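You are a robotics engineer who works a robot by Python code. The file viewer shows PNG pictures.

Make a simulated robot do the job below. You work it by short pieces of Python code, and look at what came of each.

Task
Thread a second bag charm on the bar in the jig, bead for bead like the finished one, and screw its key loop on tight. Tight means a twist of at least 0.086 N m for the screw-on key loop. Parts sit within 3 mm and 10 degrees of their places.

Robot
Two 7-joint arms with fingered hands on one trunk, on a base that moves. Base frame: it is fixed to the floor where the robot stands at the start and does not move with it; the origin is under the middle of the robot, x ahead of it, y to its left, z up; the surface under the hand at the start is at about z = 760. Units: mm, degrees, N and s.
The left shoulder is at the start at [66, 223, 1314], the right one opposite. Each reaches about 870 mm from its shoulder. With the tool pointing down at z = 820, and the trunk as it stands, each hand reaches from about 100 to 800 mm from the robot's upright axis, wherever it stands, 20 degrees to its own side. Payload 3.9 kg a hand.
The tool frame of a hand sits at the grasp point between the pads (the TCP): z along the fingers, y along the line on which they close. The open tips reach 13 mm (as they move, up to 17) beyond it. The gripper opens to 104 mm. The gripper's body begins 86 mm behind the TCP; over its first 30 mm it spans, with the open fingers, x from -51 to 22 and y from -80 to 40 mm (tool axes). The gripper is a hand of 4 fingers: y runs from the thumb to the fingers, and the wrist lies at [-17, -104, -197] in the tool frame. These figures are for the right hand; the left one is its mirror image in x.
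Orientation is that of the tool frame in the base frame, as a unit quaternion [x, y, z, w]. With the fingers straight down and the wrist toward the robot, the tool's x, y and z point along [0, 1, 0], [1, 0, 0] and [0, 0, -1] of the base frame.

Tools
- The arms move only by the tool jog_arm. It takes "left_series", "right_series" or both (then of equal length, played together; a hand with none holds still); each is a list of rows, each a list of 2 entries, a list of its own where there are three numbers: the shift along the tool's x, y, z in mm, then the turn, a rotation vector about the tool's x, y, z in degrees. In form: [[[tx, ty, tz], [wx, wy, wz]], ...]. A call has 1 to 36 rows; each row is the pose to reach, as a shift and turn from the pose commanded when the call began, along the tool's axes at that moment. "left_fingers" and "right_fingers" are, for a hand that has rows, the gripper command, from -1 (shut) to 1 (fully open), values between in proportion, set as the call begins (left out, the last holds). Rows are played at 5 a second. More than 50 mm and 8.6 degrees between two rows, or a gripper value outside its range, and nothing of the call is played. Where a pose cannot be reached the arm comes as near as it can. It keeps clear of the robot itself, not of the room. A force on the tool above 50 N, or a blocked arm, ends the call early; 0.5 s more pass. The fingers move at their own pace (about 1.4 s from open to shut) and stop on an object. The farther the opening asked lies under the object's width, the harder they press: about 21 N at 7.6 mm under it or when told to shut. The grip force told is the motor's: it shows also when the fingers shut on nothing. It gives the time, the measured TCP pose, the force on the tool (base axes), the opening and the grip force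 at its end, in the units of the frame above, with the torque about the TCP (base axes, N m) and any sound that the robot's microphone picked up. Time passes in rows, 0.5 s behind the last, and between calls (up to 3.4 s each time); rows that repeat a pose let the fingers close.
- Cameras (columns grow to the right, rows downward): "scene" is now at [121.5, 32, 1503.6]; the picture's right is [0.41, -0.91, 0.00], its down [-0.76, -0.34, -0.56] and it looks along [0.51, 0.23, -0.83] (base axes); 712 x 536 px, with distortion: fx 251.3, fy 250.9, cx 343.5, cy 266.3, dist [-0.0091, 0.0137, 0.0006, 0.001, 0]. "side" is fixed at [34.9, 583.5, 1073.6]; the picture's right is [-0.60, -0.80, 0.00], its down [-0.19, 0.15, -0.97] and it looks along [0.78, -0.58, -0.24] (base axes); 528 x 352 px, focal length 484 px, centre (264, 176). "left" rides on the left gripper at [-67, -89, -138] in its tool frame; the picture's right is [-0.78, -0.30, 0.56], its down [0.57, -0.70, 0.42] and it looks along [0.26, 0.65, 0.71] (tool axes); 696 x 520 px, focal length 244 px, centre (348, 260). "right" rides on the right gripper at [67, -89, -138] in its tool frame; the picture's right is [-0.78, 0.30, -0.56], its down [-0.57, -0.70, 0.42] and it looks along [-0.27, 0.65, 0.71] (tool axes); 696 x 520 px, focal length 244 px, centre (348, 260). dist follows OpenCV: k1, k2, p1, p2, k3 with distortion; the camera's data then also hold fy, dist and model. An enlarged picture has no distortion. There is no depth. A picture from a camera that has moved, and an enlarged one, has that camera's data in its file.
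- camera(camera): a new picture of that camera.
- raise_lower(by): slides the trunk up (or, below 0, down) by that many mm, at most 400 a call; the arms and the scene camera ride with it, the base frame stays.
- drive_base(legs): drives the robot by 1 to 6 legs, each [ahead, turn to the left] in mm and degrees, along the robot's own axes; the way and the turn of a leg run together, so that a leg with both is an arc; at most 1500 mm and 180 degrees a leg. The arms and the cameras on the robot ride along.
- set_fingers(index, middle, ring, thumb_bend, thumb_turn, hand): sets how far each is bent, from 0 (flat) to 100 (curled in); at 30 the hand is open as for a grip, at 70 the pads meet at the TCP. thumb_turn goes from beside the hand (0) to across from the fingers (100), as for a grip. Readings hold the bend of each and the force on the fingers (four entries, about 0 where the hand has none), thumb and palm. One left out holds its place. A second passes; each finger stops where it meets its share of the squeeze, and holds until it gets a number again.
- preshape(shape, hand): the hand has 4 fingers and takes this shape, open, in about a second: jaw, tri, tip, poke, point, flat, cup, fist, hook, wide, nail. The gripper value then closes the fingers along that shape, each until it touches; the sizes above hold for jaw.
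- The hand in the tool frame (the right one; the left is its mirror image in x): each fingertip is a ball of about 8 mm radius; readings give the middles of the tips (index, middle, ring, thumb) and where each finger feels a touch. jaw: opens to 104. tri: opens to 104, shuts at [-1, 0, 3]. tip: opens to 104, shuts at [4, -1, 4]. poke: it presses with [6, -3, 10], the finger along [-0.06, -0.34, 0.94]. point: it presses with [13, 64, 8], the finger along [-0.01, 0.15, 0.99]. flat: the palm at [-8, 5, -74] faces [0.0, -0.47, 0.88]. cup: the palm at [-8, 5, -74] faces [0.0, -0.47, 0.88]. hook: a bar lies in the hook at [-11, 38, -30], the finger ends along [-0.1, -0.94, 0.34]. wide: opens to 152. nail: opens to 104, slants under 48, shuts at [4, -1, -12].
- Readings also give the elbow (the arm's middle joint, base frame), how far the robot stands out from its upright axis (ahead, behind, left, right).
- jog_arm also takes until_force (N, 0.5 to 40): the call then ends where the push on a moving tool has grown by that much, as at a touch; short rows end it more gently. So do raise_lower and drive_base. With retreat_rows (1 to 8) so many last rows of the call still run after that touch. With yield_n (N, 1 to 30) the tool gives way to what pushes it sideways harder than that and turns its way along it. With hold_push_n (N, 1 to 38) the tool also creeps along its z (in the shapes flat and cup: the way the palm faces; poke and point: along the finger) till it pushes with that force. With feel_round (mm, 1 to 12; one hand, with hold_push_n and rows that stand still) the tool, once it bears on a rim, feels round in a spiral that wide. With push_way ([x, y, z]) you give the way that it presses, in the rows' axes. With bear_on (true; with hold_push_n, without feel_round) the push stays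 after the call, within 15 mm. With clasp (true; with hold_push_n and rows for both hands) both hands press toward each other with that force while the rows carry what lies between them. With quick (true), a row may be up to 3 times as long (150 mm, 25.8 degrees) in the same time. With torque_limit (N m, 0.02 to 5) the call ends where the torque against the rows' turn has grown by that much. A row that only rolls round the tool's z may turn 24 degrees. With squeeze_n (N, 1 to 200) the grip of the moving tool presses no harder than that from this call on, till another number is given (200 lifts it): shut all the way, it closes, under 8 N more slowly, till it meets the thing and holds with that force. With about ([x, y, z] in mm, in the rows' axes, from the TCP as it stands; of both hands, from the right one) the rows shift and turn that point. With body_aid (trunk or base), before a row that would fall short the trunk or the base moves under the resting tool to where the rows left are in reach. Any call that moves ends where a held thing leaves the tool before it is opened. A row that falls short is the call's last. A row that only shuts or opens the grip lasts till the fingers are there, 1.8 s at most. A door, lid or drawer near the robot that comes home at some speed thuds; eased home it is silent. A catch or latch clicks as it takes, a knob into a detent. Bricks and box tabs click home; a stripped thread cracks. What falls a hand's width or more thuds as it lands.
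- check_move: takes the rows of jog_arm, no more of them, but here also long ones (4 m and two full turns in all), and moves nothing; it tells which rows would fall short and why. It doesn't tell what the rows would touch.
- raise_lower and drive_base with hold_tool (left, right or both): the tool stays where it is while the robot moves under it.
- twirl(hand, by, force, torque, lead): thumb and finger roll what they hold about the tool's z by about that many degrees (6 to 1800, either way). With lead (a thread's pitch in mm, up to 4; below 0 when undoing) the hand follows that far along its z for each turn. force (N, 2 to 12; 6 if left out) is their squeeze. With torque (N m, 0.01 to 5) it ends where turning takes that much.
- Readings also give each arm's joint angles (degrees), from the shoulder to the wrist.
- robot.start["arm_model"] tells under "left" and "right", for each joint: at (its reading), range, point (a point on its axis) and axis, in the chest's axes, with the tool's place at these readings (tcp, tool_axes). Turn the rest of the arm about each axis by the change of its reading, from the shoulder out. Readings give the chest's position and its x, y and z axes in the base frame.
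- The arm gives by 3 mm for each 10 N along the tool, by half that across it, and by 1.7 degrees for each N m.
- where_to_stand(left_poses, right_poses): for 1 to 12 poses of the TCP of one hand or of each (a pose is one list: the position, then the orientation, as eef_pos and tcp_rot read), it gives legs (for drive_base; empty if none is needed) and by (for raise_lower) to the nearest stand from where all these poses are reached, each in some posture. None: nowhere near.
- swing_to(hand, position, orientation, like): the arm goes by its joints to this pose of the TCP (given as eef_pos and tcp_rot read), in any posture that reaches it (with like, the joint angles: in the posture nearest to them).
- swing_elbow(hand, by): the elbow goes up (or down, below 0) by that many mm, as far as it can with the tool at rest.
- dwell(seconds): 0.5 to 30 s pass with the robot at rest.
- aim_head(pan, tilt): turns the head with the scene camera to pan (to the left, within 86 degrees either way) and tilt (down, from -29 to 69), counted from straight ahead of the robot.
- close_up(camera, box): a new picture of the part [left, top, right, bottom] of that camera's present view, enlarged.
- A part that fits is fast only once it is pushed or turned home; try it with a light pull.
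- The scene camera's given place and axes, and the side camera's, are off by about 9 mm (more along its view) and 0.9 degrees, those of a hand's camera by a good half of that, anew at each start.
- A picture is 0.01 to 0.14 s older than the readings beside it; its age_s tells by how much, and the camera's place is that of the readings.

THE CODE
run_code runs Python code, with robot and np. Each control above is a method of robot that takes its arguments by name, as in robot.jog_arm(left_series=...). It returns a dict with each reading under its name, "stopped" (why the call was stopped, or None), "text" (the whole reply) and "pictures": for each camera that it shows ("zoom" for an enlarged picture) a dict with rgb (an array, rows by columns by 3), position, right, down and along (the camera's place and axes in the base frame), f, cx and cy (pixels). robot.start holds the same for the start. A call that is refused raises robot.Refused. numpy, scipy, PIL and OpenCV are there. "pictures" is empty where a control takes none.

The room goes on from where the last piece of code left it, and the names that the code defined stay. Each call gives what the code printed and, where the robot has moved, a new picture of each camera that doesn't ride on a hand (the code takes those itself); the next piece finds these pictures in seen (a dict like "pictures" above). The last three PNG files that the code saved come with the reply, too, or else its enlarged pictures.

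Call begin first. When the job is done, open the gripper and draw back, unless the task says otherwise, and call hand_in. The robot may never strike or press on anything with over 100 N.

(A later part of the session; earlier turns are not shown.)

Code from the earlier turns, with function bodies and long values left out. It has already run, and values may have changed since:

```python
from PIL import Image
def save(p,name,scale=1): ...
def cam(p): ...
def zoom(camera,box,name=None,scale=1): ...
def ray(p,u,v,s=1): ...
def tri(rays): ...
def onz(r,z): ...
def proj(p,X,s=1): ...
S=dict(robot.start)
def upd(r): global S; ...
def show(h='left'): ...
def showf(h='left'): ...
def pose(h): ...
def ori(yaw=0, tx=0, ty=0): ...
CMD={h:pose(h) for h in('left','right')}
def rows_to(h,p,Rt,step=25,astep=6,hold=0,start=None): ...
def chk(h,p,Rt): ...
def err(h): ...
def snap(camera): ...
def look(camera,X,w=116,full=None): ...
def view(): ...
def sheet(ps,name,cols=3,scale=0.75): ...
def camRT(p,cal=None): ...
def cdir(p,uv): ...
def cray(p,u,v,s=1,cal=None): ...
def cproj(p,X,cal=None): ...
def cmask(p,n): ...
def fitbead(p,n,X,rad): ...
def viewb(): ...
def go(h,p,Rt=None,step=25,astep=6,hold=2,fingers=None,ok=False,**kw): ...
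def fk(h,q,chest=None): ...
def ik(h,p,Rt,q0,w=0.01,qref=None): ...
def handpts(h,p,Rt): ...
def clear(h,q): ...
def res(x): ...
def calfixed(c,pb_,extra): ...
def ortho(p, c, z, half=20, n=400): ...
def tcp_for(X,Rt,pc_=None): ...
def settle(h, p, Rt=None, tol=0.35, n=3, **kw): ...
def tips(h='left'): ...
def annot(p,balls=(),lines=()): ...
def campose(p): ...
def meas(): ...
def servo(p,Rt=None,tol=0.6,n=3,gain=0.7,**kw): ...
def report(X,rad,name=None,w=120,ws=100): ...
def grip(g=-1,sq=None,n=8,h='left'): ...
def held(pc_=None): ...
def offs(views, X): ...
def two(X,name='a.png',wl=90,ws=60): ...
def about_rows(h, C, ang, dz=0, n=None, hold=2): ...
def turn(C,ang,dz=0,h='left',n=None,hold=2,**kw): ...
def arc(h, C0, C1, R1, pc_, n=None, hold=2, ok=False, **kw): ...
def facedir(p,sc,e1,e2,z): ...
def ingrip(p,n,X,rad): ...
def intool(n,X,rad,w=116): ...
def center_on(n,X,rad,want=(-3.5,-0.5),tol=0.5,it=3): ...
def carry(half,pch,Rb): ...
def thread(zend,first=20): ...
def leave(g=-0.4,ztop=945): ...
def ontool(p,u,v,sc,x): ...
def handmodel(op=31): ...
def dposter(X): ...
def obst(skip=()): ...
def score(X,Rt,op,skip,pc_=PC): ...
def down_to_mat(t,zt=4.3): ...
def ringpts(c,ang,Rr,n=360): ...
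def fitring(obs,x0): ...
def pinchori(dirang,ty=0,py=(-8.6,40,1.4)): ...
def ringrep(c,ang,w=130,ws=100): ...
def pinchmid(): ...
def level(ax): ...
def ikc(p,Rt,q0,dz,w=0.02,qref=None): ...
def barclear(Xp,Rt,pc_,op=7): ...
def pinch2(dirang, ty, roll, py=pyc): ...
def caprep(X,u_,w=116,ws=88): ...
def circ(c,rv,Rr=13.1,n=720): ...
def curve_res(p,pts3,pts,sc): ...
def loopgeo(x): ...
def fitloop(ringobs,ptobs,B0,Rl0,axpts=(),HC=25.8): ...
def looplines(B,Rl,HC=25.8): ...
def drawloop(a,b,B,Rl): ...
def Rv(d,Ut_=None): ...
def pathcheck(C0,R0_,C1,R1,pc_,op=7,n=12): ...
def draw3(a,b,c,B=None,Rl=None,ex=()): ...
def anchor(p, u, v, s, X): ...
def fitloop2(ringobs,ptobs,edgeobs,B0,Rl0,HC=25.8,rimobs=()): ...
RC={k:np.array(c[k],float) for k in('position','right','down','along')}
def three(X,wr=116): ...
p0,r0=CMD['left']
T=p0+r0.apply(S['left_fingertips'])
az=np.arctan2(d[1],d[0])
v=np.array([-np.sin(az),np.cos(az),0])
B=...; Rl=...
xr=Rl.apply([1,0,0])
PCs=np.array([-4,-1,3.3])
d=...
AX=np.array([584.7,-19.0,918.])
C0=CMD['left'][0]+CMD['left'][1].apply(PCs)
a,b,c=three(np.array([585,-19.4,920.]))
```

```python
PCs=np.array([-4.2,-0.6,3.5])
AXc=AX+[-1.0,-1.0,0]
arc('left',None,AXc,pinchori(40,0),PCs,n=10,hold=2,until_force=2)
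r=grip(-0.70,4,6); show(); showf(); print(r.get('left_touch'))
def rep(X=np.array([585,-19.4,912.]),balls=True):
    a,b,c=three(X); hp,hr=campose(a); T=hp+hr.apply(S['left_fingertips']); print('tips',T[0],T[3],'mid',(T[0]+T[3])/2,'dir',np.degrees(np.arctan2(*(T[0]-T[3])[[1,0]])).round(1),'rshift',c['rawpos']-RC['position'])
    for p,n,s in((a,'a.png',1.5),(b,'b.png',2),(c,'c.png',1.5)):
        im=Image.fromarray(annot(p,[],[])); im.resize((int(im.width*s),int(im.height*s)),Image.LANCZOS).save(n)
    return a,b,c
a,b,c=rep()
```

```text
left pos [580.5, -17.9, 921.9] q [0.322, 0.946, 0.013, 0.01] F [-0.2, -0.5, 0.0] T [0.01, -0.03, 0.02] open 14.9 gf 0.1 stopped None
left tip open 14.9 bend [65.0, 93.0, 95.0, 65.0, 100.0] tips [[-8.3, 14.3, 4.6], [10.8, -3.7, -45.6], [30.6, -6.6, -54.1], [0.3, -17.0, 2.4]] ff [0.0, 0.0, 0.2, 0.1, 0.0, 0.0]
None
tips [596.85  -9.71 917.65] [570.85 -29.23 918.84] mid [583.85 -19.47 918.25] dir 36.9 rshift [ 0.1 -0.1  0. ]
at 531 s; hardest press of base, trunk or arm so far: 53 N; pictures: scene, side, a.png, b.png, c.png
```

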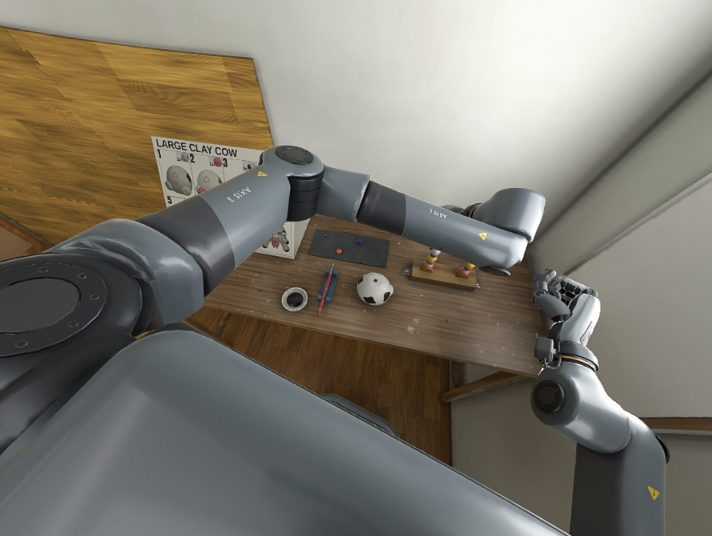

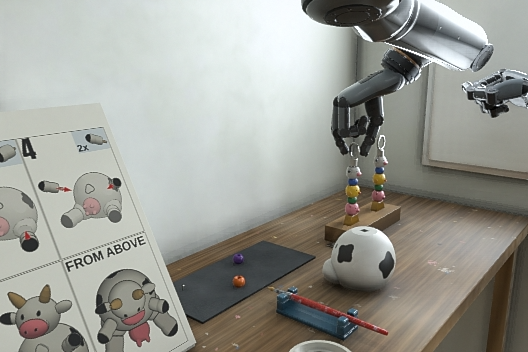

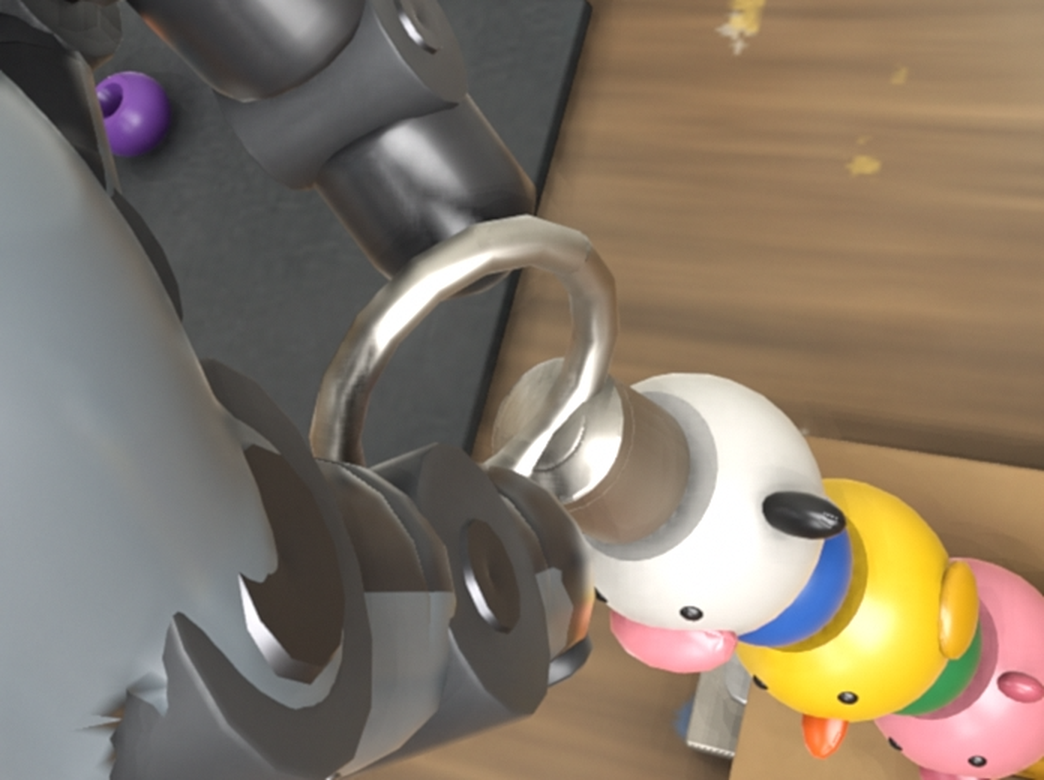

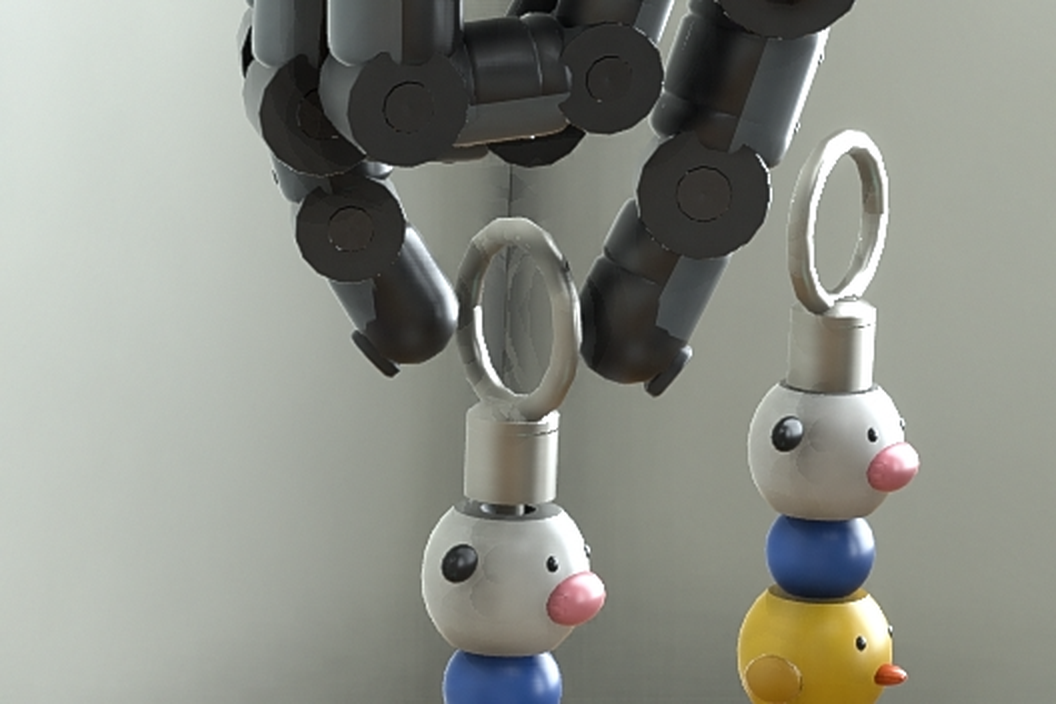

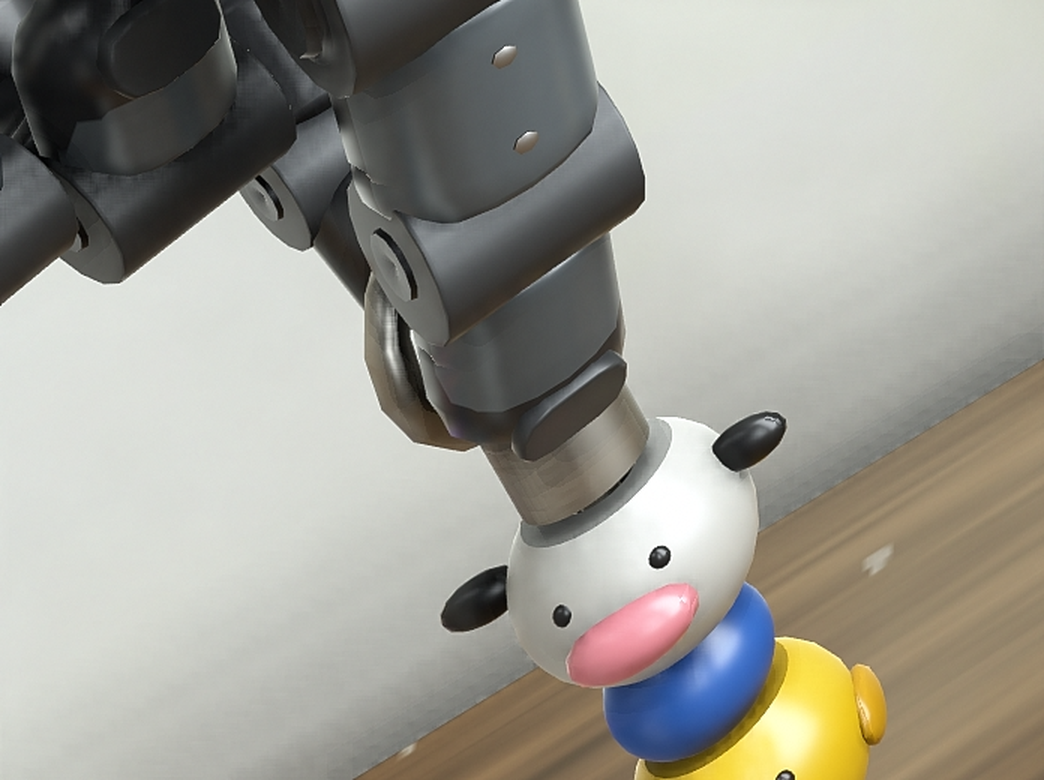

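```python
grip(-0.76,4,6); showf()
r=turn(AXc,-65,n=16,hold=2,torque_limit=0.04); show(); showf(); print(r.get('left_touch'),r.get('left_mean force'),S['left_joint angles'])
print(r['text'][-300:])
a,b,c=rep()
```

```text
left tip open 12.7 bend [66.0, 93.0, 95.0, 66.0, 100.0] tips [[-7.8, 13.6, 3.9], [10.8, -3.7, -45.6], [30.6, -6.6, -54.1], [0.4, -15.1, 2.9]] ff [0.1, 0.0, 0.1, 0.1, 0.0, 0.1]
left pos [586.1, -16.4, 922.0] q [0.782, 0.623, 0.009, 0.017] F [-1.0, 0.4, 0.1] T [0.03, 0.01, 0.0] open 12.4 gf 0.0 stopped None
left tip open 12.4 bend [66.0, 93.0, 95.0, 65.0, 100.0] tips [[-7.8, 13.6, 3.9], [10.8, -3.7, -45.6], [30.6, -6.6, -54.1], [0.4, -15.1, 2.9]] ff [0.6, 0.0, 0.0, 0.1, 0.6, 0.0]
[[-12.5, 8.4, 4.1], None, None, [5.6, -7.7, 2.5]] [-0.18, -0.34, -0.2] [75.2, 44.6, -90.3, 107.8, 36.4, -60.3, 85.6]
667.0, 273.0]
robot x, y, heading: [0.6, 1.0, 0.0]
stands out: [631.0, 235.0, 410.0, 345.0]
chest position: [-0.1, -0.2, 1216.3]
chest axes: [[1.0, 0.0023, -0.0001], [-0.0023, 1.0, 0.0], [0.0001, 0.0, 1.0]]
head pan, tilt: [24.1, 56.2]
hardest press of base, trunk or arm so far: 53 N
stops so far: 1
tips [596.22 -26.34 918.66] [570.05 -11.96 918.59] mid [583.13 -19.15 918.62] dir -28.8 rshift [ 0.1 -0.1 -0.1]
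at 537 s; hardest press of base, trunk or arm so far: 53 N; pictures: scene, side, a.png, b.png, c.png
```

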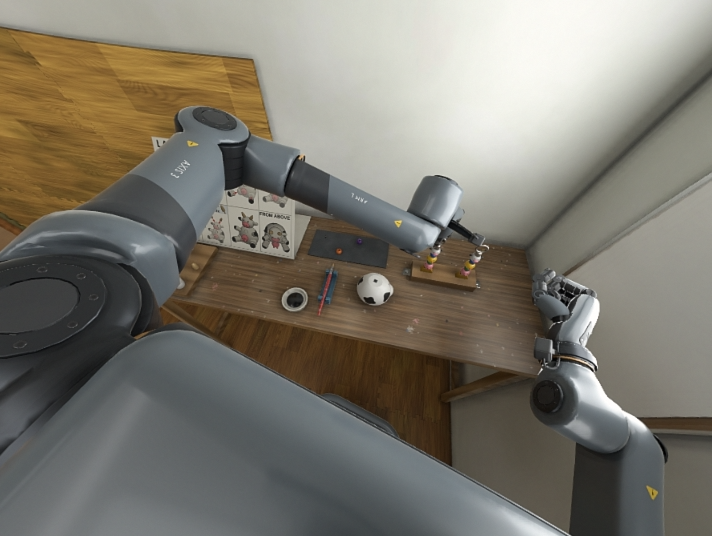

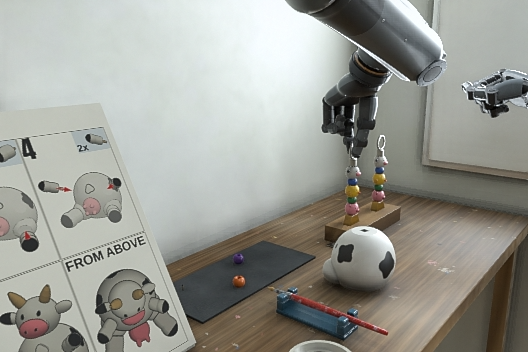

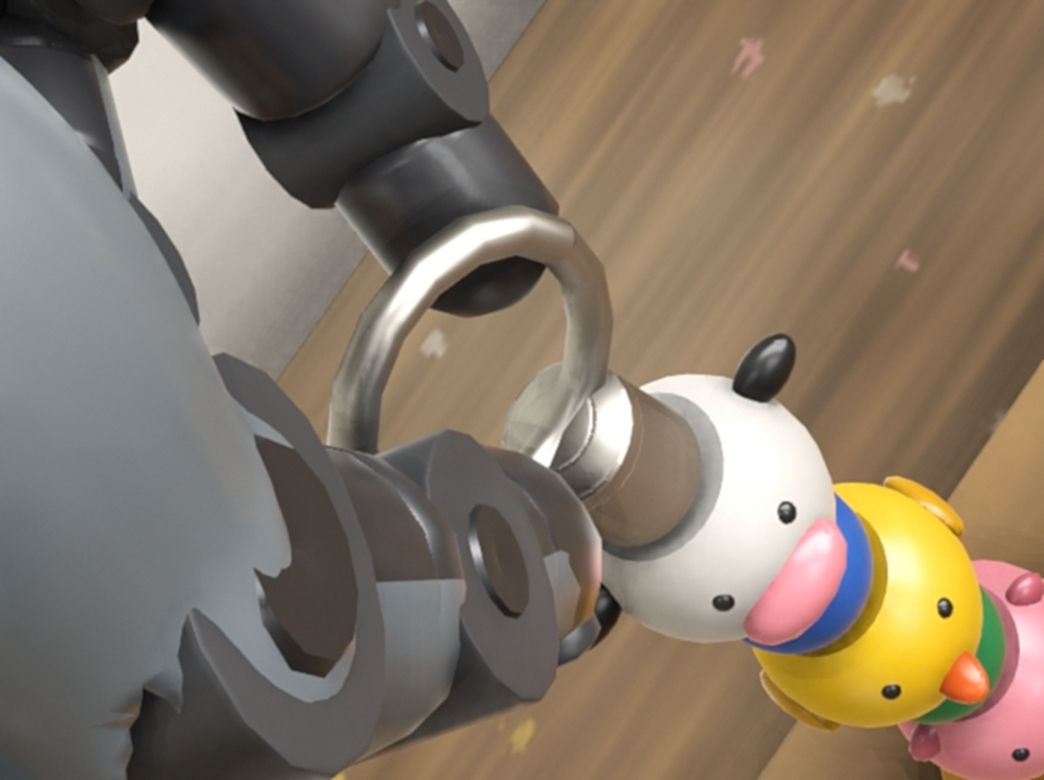

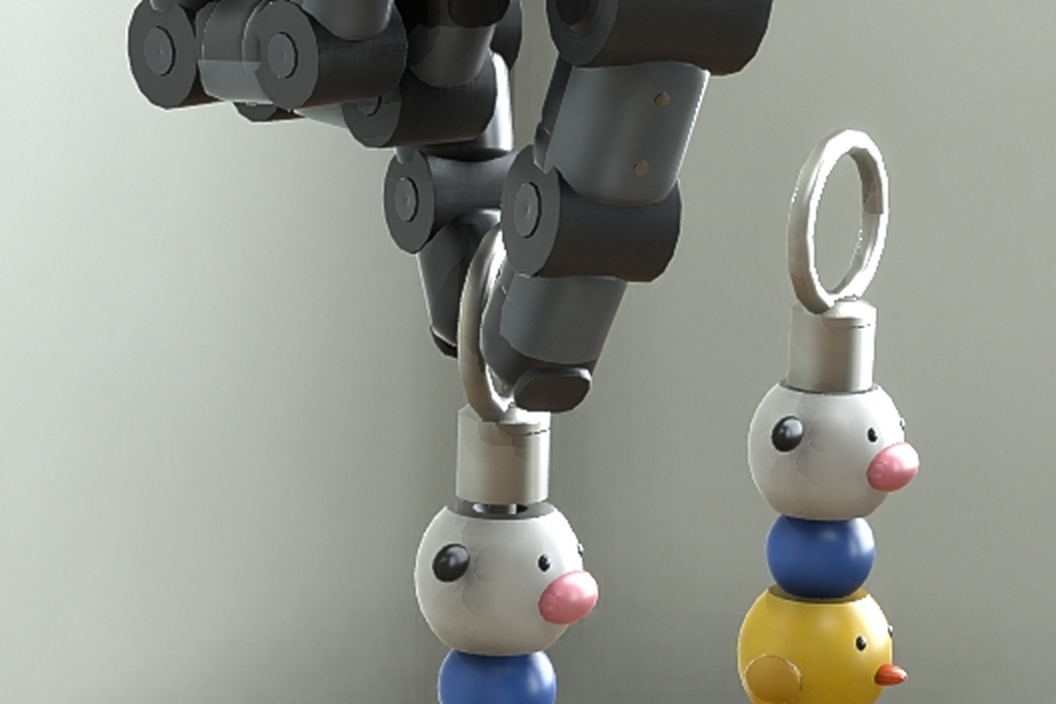

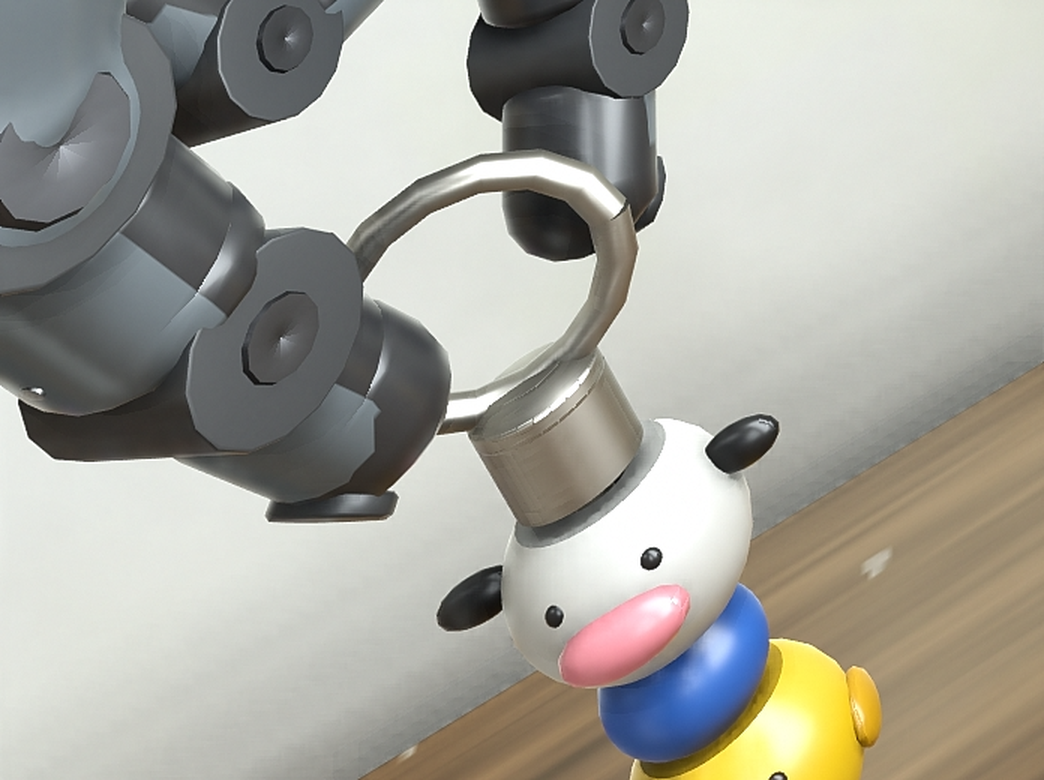

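```python
rows,p,rt=about_rows('left',AXc,-80,-0.3,18,2); print(robot.check_move(left_series=rows)['text'][:200])
r=turn(AXc,-80,dz=-0.3,n=18,hold=2,torque_limit=0.04); show(); showf(); print(r.get('left_touch'),r.get('left_mean force'),S['left_joint angles'],S['left_elbow'],S['stands out'])
a,b,c=rep()
```

```text
every row is in reach
left fingertips at the last pose, as now bent (base frame): [[580.0, -33.0, 918.0], [600.0, -15.0, 968.0], [619.0, -13.0, 975.0], [589.0, -5.0, 918.0]]
left pos [588.9, -20.9, 920.8] q [1.0, -0.022, -0.003, 0.018] F [0.3, 0.0, -0.7] T [0.02, -0.02, -0.01] open 11.7 gf 1.8 stopped None
left tip open 11.7 bend [70.0, 96.0, 98.0, 65.0, 100.0] tips [[-7.9, 8.9, 3.7], [10.6, -4.0, -51.4], [29.5, -5.7, -58.8], [-0.5, -13.8, 2.9]] ff [0.6, 0.1, 0.0, 0.0, 0.8, 0.0]
[[-14.1, 8.5, 0.0], None, None, [4.0, -6.6, 3.0]] [0.0, 0.31, 0.22] [78.0, 40.8, -80.0, 82.5, 116.7, -49.7, -48.8] [361.4, 320.5, 1209.4] [660.0, 235.0, 390.0, 346.0]
tips [579.66 -27.9  918.59] [588.09  -5.54 918.56] mid [583.88 -16.72 918.57] dir -110.6 rshift [ 0.1 -0.1 -0.1]
at 541 s; hardest press of base, trunk or arm so far: 53 N; pictures: scene, side, a.png, b.png, c.png
```

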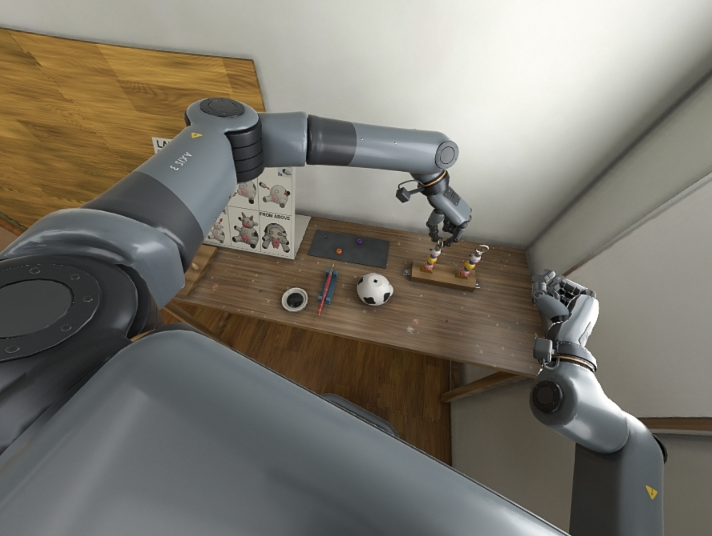

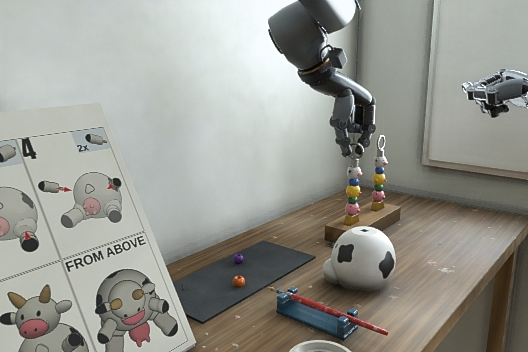

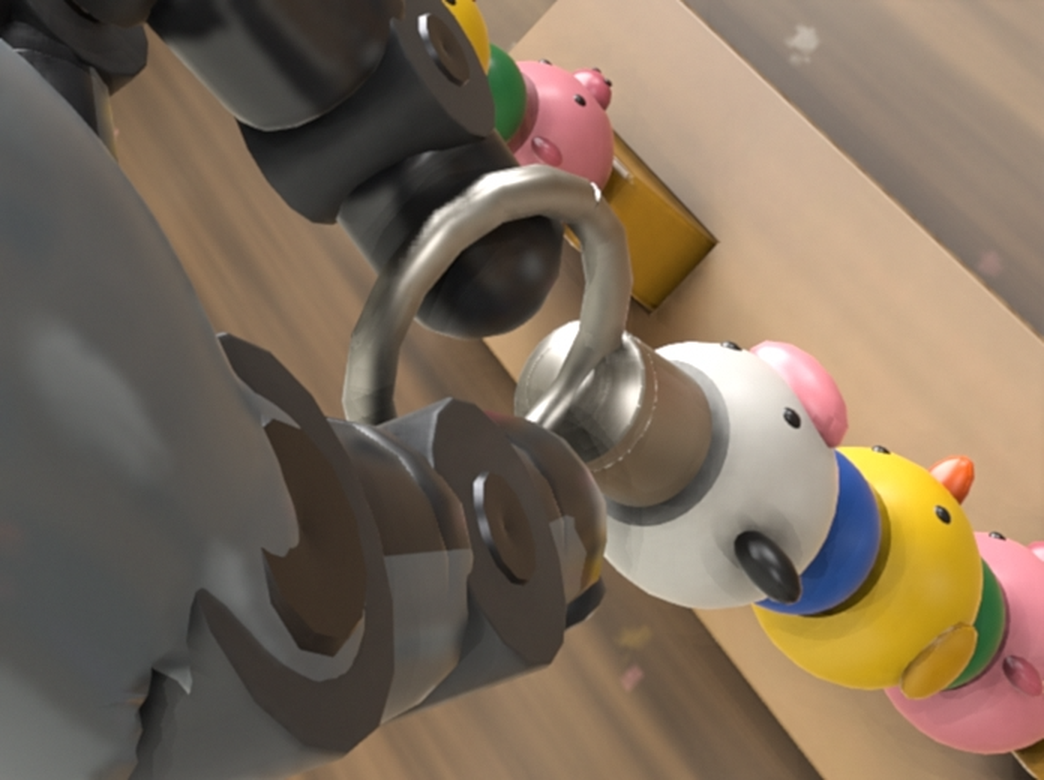

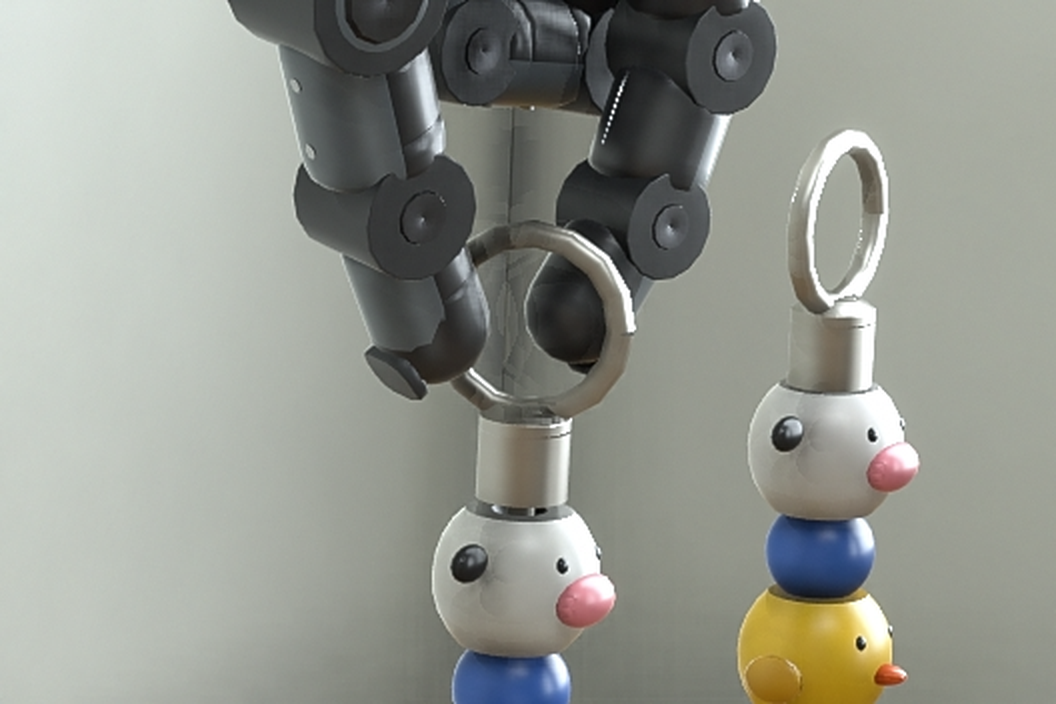

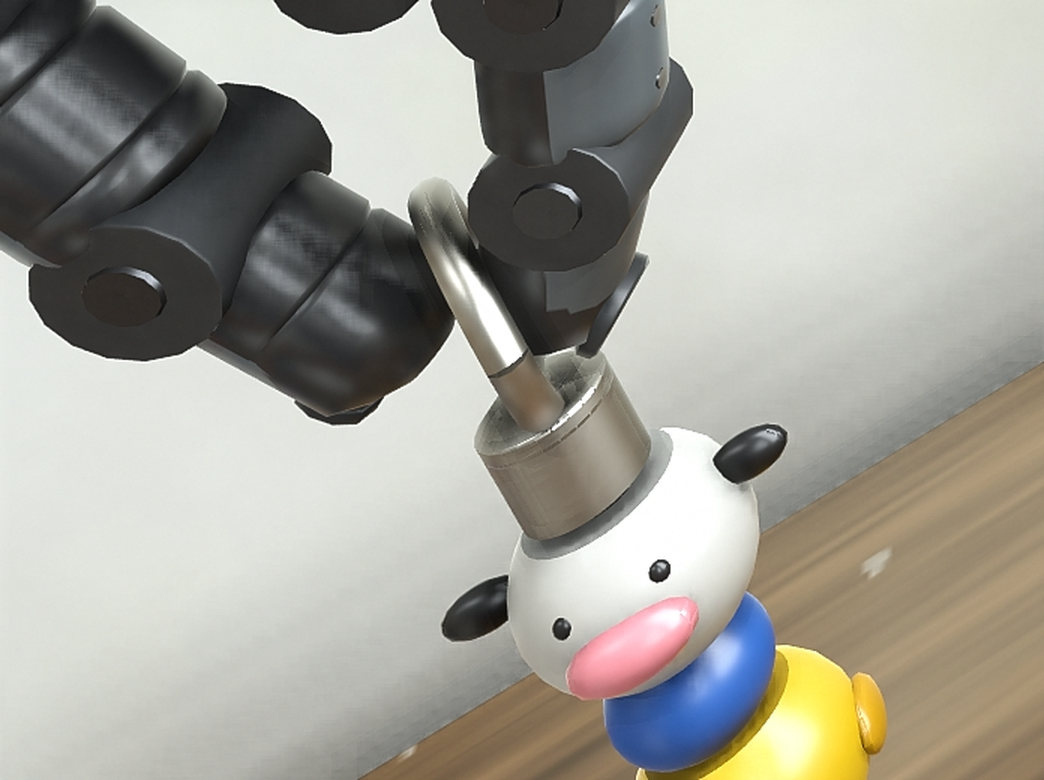

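```python
grip(-0.62,4,6); showf()
r=upd(robot.set_fingers(index=66,thumb_bend=66,hand='left')); showf(); print(r.get('left_touch'))
p0,r0=CMD['left']; T=p0+r0.apply(S['left_fingertips']); print(T[0],T[3])
def circ(az,r=14.7): return np.array([np.cos(np.radians(az)),np.sin(np.radians(az)),0])*r
def crank(az0,az1,n=8,**kw):
    p0,r0=CMD['left']; rows=[[r0.inv().apply(circ(az0+(az1-az0)*i/n)-circ(az0)).tolist(),[0,0,0]] for i in range(1,n+1)]
    r=upd(robot.jog_arm(left_series=rows+[rows[-1]]*2,**kw))
    CMD['left']=(p0+circ(az1)-circ(az0),r0) if r['stopped'] is None else pose('left')
    return r
r=crank(-109,-147,10,until_force=2.5); show(); showf(); print(r.get('left_touch'),r.get('left_mean force'))
a,b,c=rep()
```

```text
left tip open 21.9 bend [64.0, 93.0, 95.0, 62.0, 100.0] tips [[-8.1, 15.5, 3.9], [10.6, -4.0, -46.9], [30.3, -6.9, -53.8], [-0.3, -18.4, 2.5]] ff [0.0, 0.0, 0.1, 0.0, 0.1, 0.1]
left fingers open 14.0 bend [66.0, 93.0, 95.0, 66.0, 100.0] tips [[-7.8, 12.6, 4.0], [10.6, -4.0, -46.9], [30.3, -6.9, -53.8], [-0.6, -13.7, 3.5]] ff [0.1, 0.1, 0.0, 0.0, 0.1, 0.1]
None
[579.44 -33.01 917.67] [587.95  -7.1  917.24]
left pos [581.3, -14.3, 922.0] q [1.0, -0.022, -0.003, 0.018] F [-0.1, 0.6, 0.9] T [0.02, -0.02, -0.02] open 13.4 gf 0.1 stopped None
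left fingers open 13.4 bend [66.0, 93.0, 95.0, 66.0, 100.0] tips [[-7.8, 12.6, 4.0], [10.6, -4.0, -46.9], [30.3, -6.9, -53.8], [-0.6, -13.7, 3.5]] ff [0.3, 0.1, 0.0, 0.1, 0.1, 0.0]
[[-14.2, 8.4, 3.6], None, None, None] [0.24, -0.29, -0.04]
tips [572.99 -25.81 918.6 ] [581.31   0.16 918.18] mid [577.15 -12.83 918.39] dir -107.8 rshift [ 0.1 -0.2 -0.1]
at 547 s; hardest press of base, trunk or arm so far: 53 N; pictures: scene, side, a.png, b.png, c.png
```

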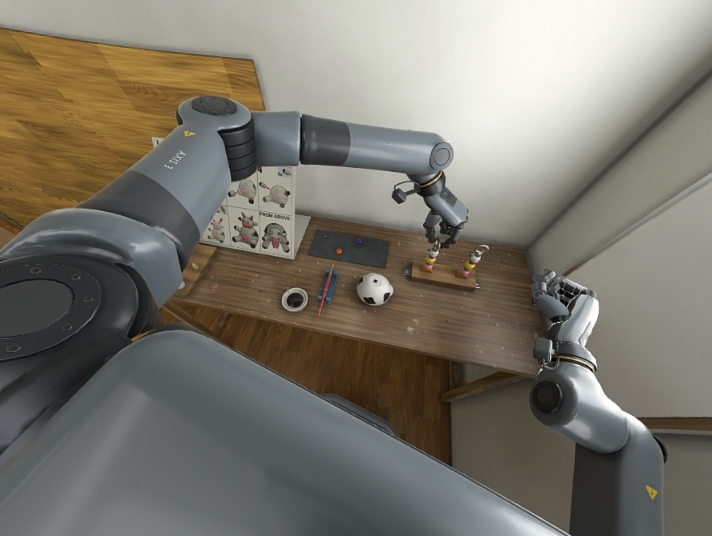

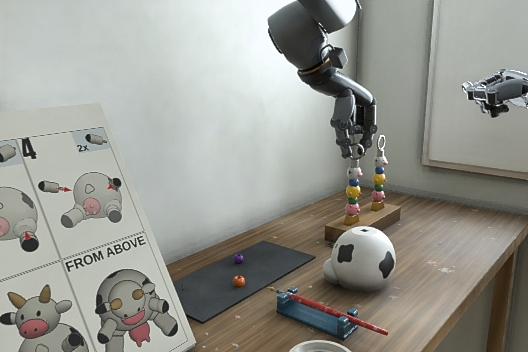

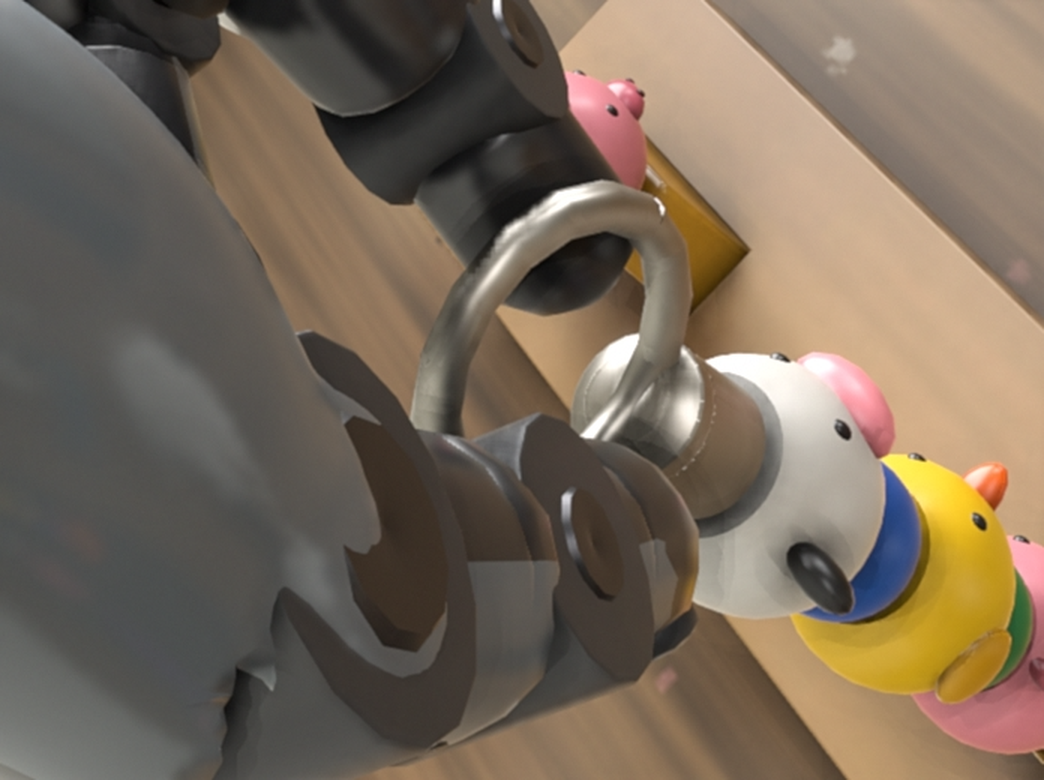

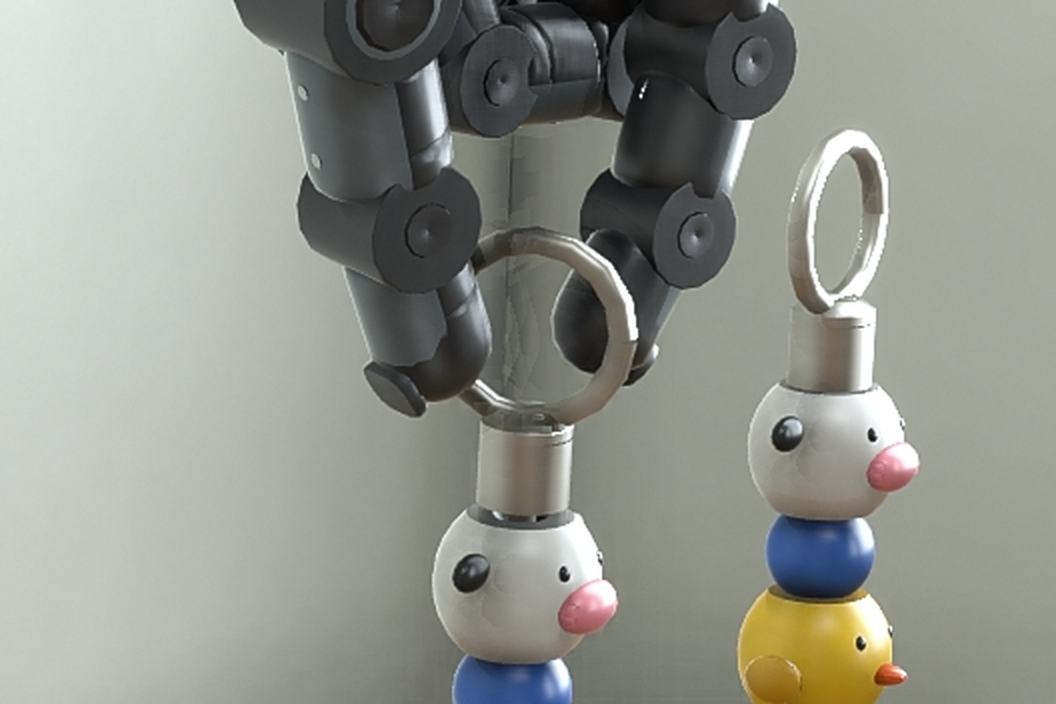

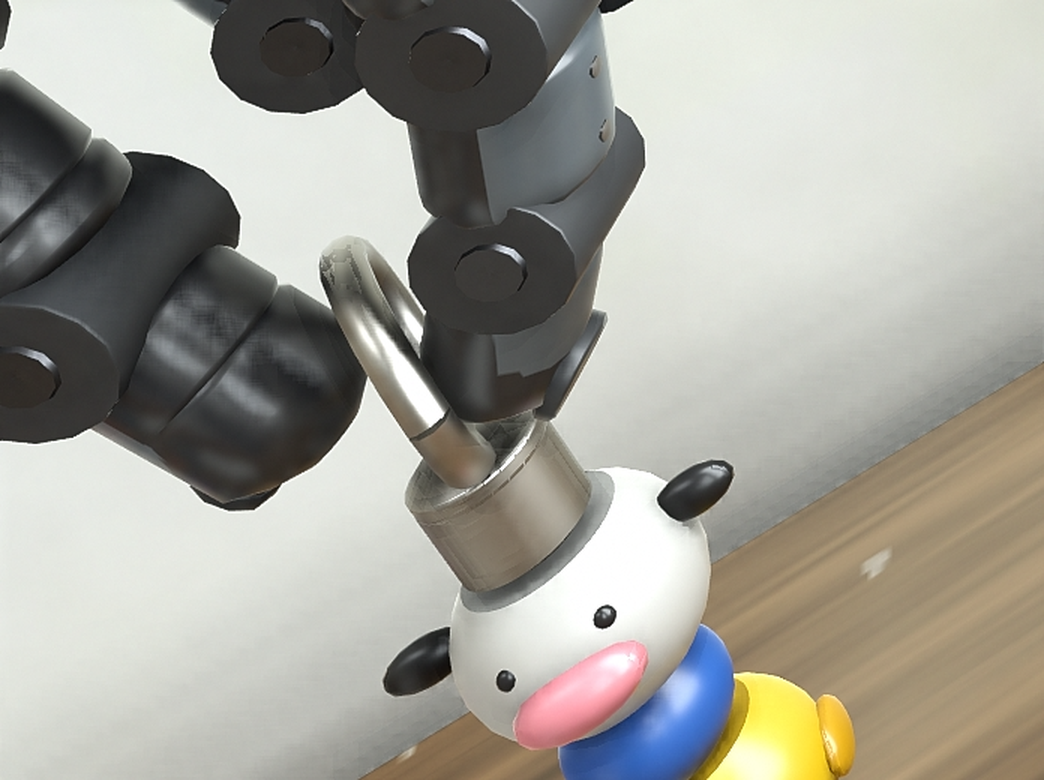

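```python
r=crank(-147,-109,12); show(); showf(); print(r.get('left_touch'),r.get('left_mean force'))
a,b,c=rep()
d=look('side',np.array([585,-19.4,812.]),88); save(d,'a.png',2)
```

```text
left pos [588.7, -20.8, 922.6] q [1.0, -0.022, -0.003, 0.018] F [0.1, -0.1, -0.5] T [0.01, 0.01, 0.03] open 13.8 gf 0.2 stopped None
left fingers open 13.8 bend [66.0, 93.0, 95.0, 66.0, 100.0] tips [[-7.8, 12.6, 4.0], [10.6, -4.0, -46.9], [30.3, -6.9, -53.8], [-0.6, -13.7, 3.5]] ff [0.0, 0.0, 0.1, 0.1, 0.0, 0.1]
None [0.1, 0.29, 0.02]
tips [580.51 -31.99 919.16] [588.85  -6.03 918.72] mid [584.68 -19.01 918.94] dir -107.8 rshift [ 0.  -0.1  0. ]
at 550 s; hardest press of base, trunk or arm so far: 53 N; pictures: scene, side, b.png, c.png, a.png
```

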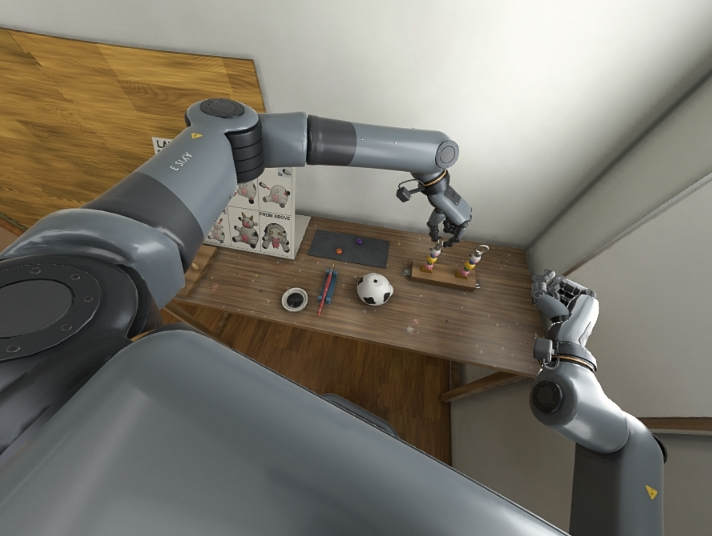

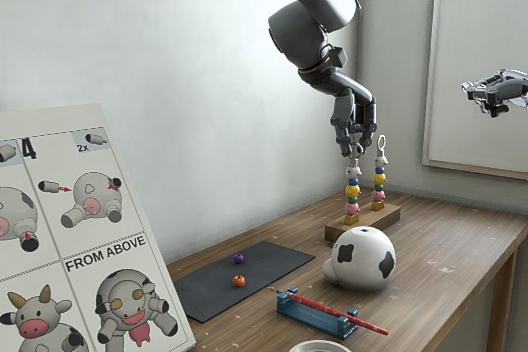

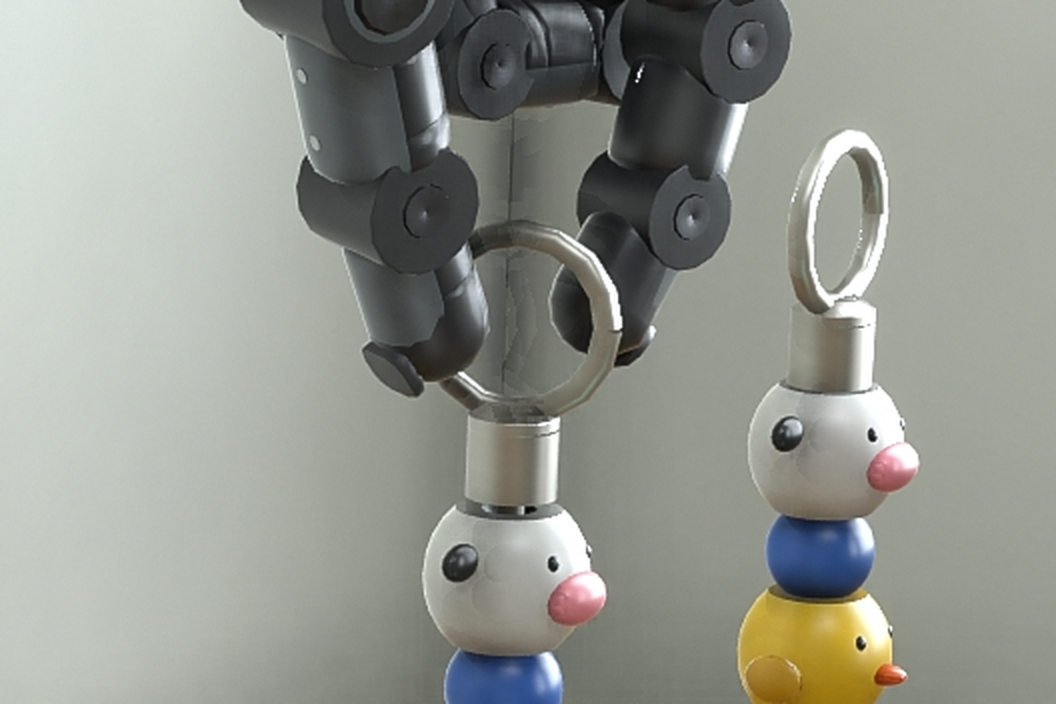

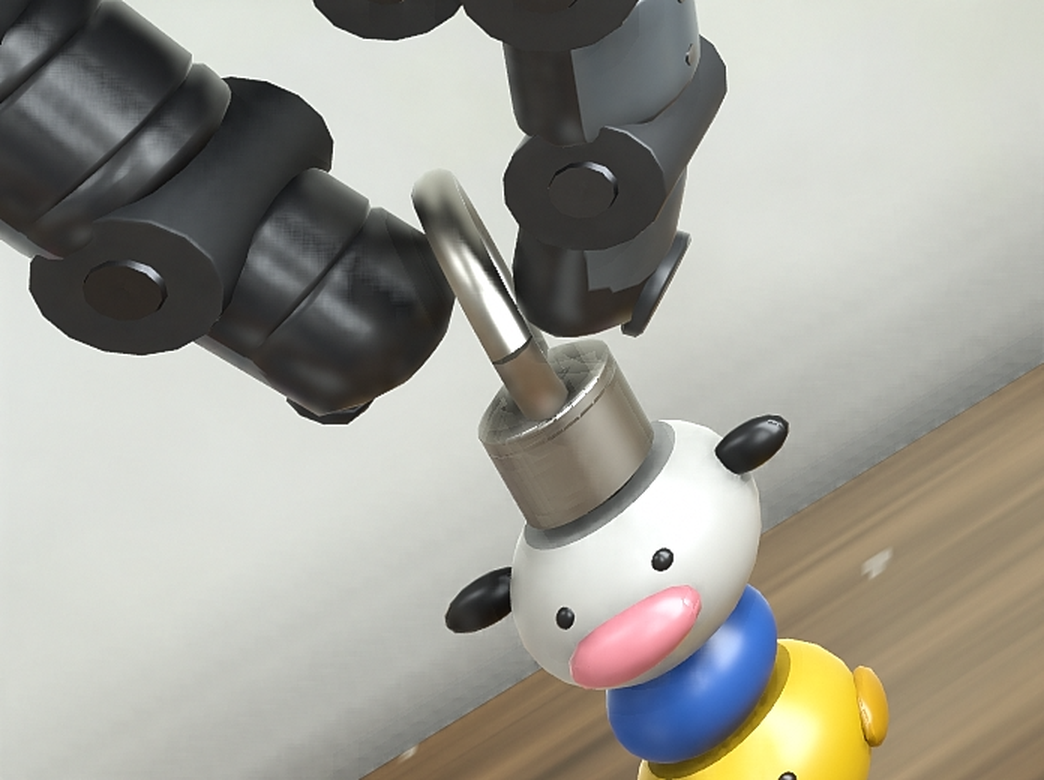

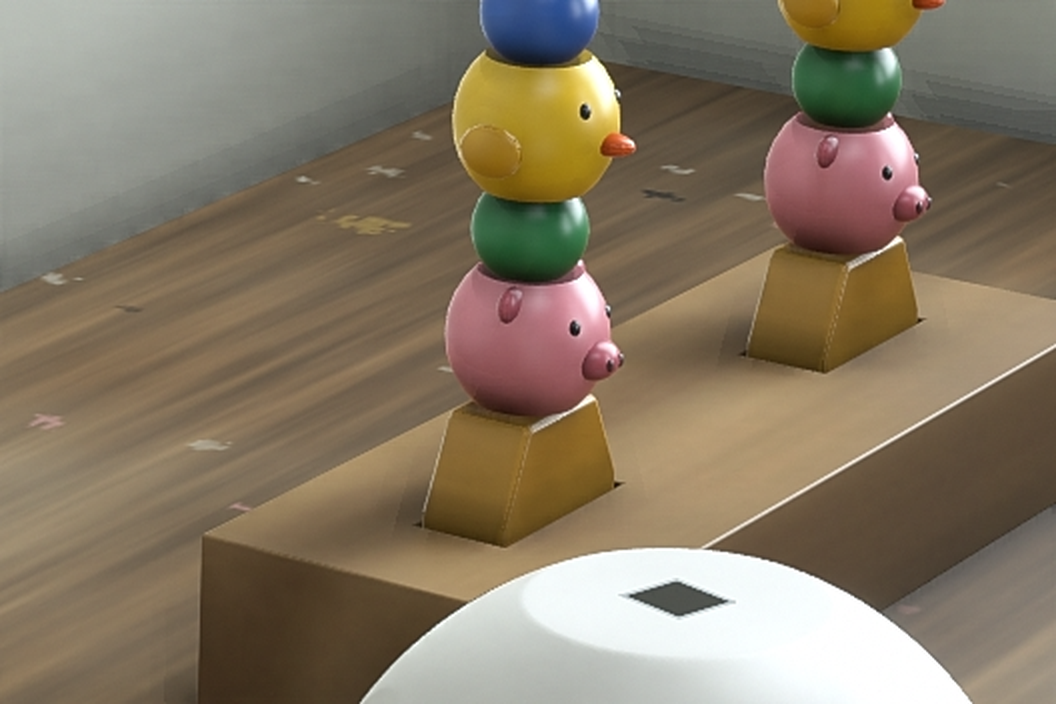

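```python
rows,p,rt=about_rows('left',AXc,-22,0,8,2); print(robot.check_move(left_series=rows)['text'][:200], barclear(p+rt.apply(PCs),rt,PCs,13))
r=turn(AXc,-22,n=8,hold=2,torque_limit=0.04); show(); showf(); print(r.get('left_touch'),r.get('left_mean force'),S['left_joint angles'],S['left_elbow'],S['stands out'])
def tq(n=40):
    T=[];F=[];ff=[]
    for i in range(n):
        p=robot.camera(camera='side'); T.append(p['left_wrist_torque']); F.append(p['left_force']); ff.append(p['left_finger forces'])
    T=np.array(T,float);F=np.array(F,float); print('torque',T.mean(0).round(4).tolist(),'+-',(T.std(0)/np.sqrt(n)).round(4).tolist(),'force',F.mean(0).round(2),'ff',np.mean(ff,0).round(2),'clock',p['clock'])
    return T.mean(0),F.mean(0)
tq(30)
a,b,c=rep()
```

```text
every row is in reach
left fingertips at the last pose, as now bent (base frame): [[575.0, -30.0, 918.0], [601.0, -21.0, 967.0], [619.0, -26.0, 975.0], [593.0, -9.0, 918.0]] {'wall': 37, 'charm': 40, 'own': 18.0}
left pos [588.9, -22.3, 921.6] q [0.977, -0.215, -0.006, 0.015] F [0.4, -0.5, -0.1] T [0.0, -0.04, -0.01] open 13.7 gf 0.6 stopped None
left fingers open 13.7 bend [67.0, 93.0, 95.0, 65.0, 100.0] tips [[-7.8, 12.6, 4.0], [10.6, -4.0, -46.9], [30.3, -6.9, -53.8], [-0.9, -15.3, 3.0]] ff [0.6, 0.0, 0.0, 0.0, 0.6, 0.0]
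[[-11.9, 8.2, 3.1], None, None, [3.8, -9.5, 2.8]] [-0.28, -0.2, 0.03] [76.8, 30.1, -72.4, 64.9, 120.8, -71.1, -74.2] [371.3, 268.2, 1190.1] [707.0, 235.0, 338.0, 346.0]
Traceback (most recent call last):
  File "code116", line 9, in <module>
    tq(30)
    ~~^^^^
  File "code116", line 6, in tq
    p=robot.camera(camera='side'); T.append(p['left_wrist_torque']); F.append(p['left_force']); ff.append(p['left_finger forces'])
                                            ~^^^^^^^^^^^^^^^^^^^^^
KeyError: 'left_wrist_torque'
at 552 s; hardest press of base, trunk or arm so far: 53 N; pictures: scene, side
```

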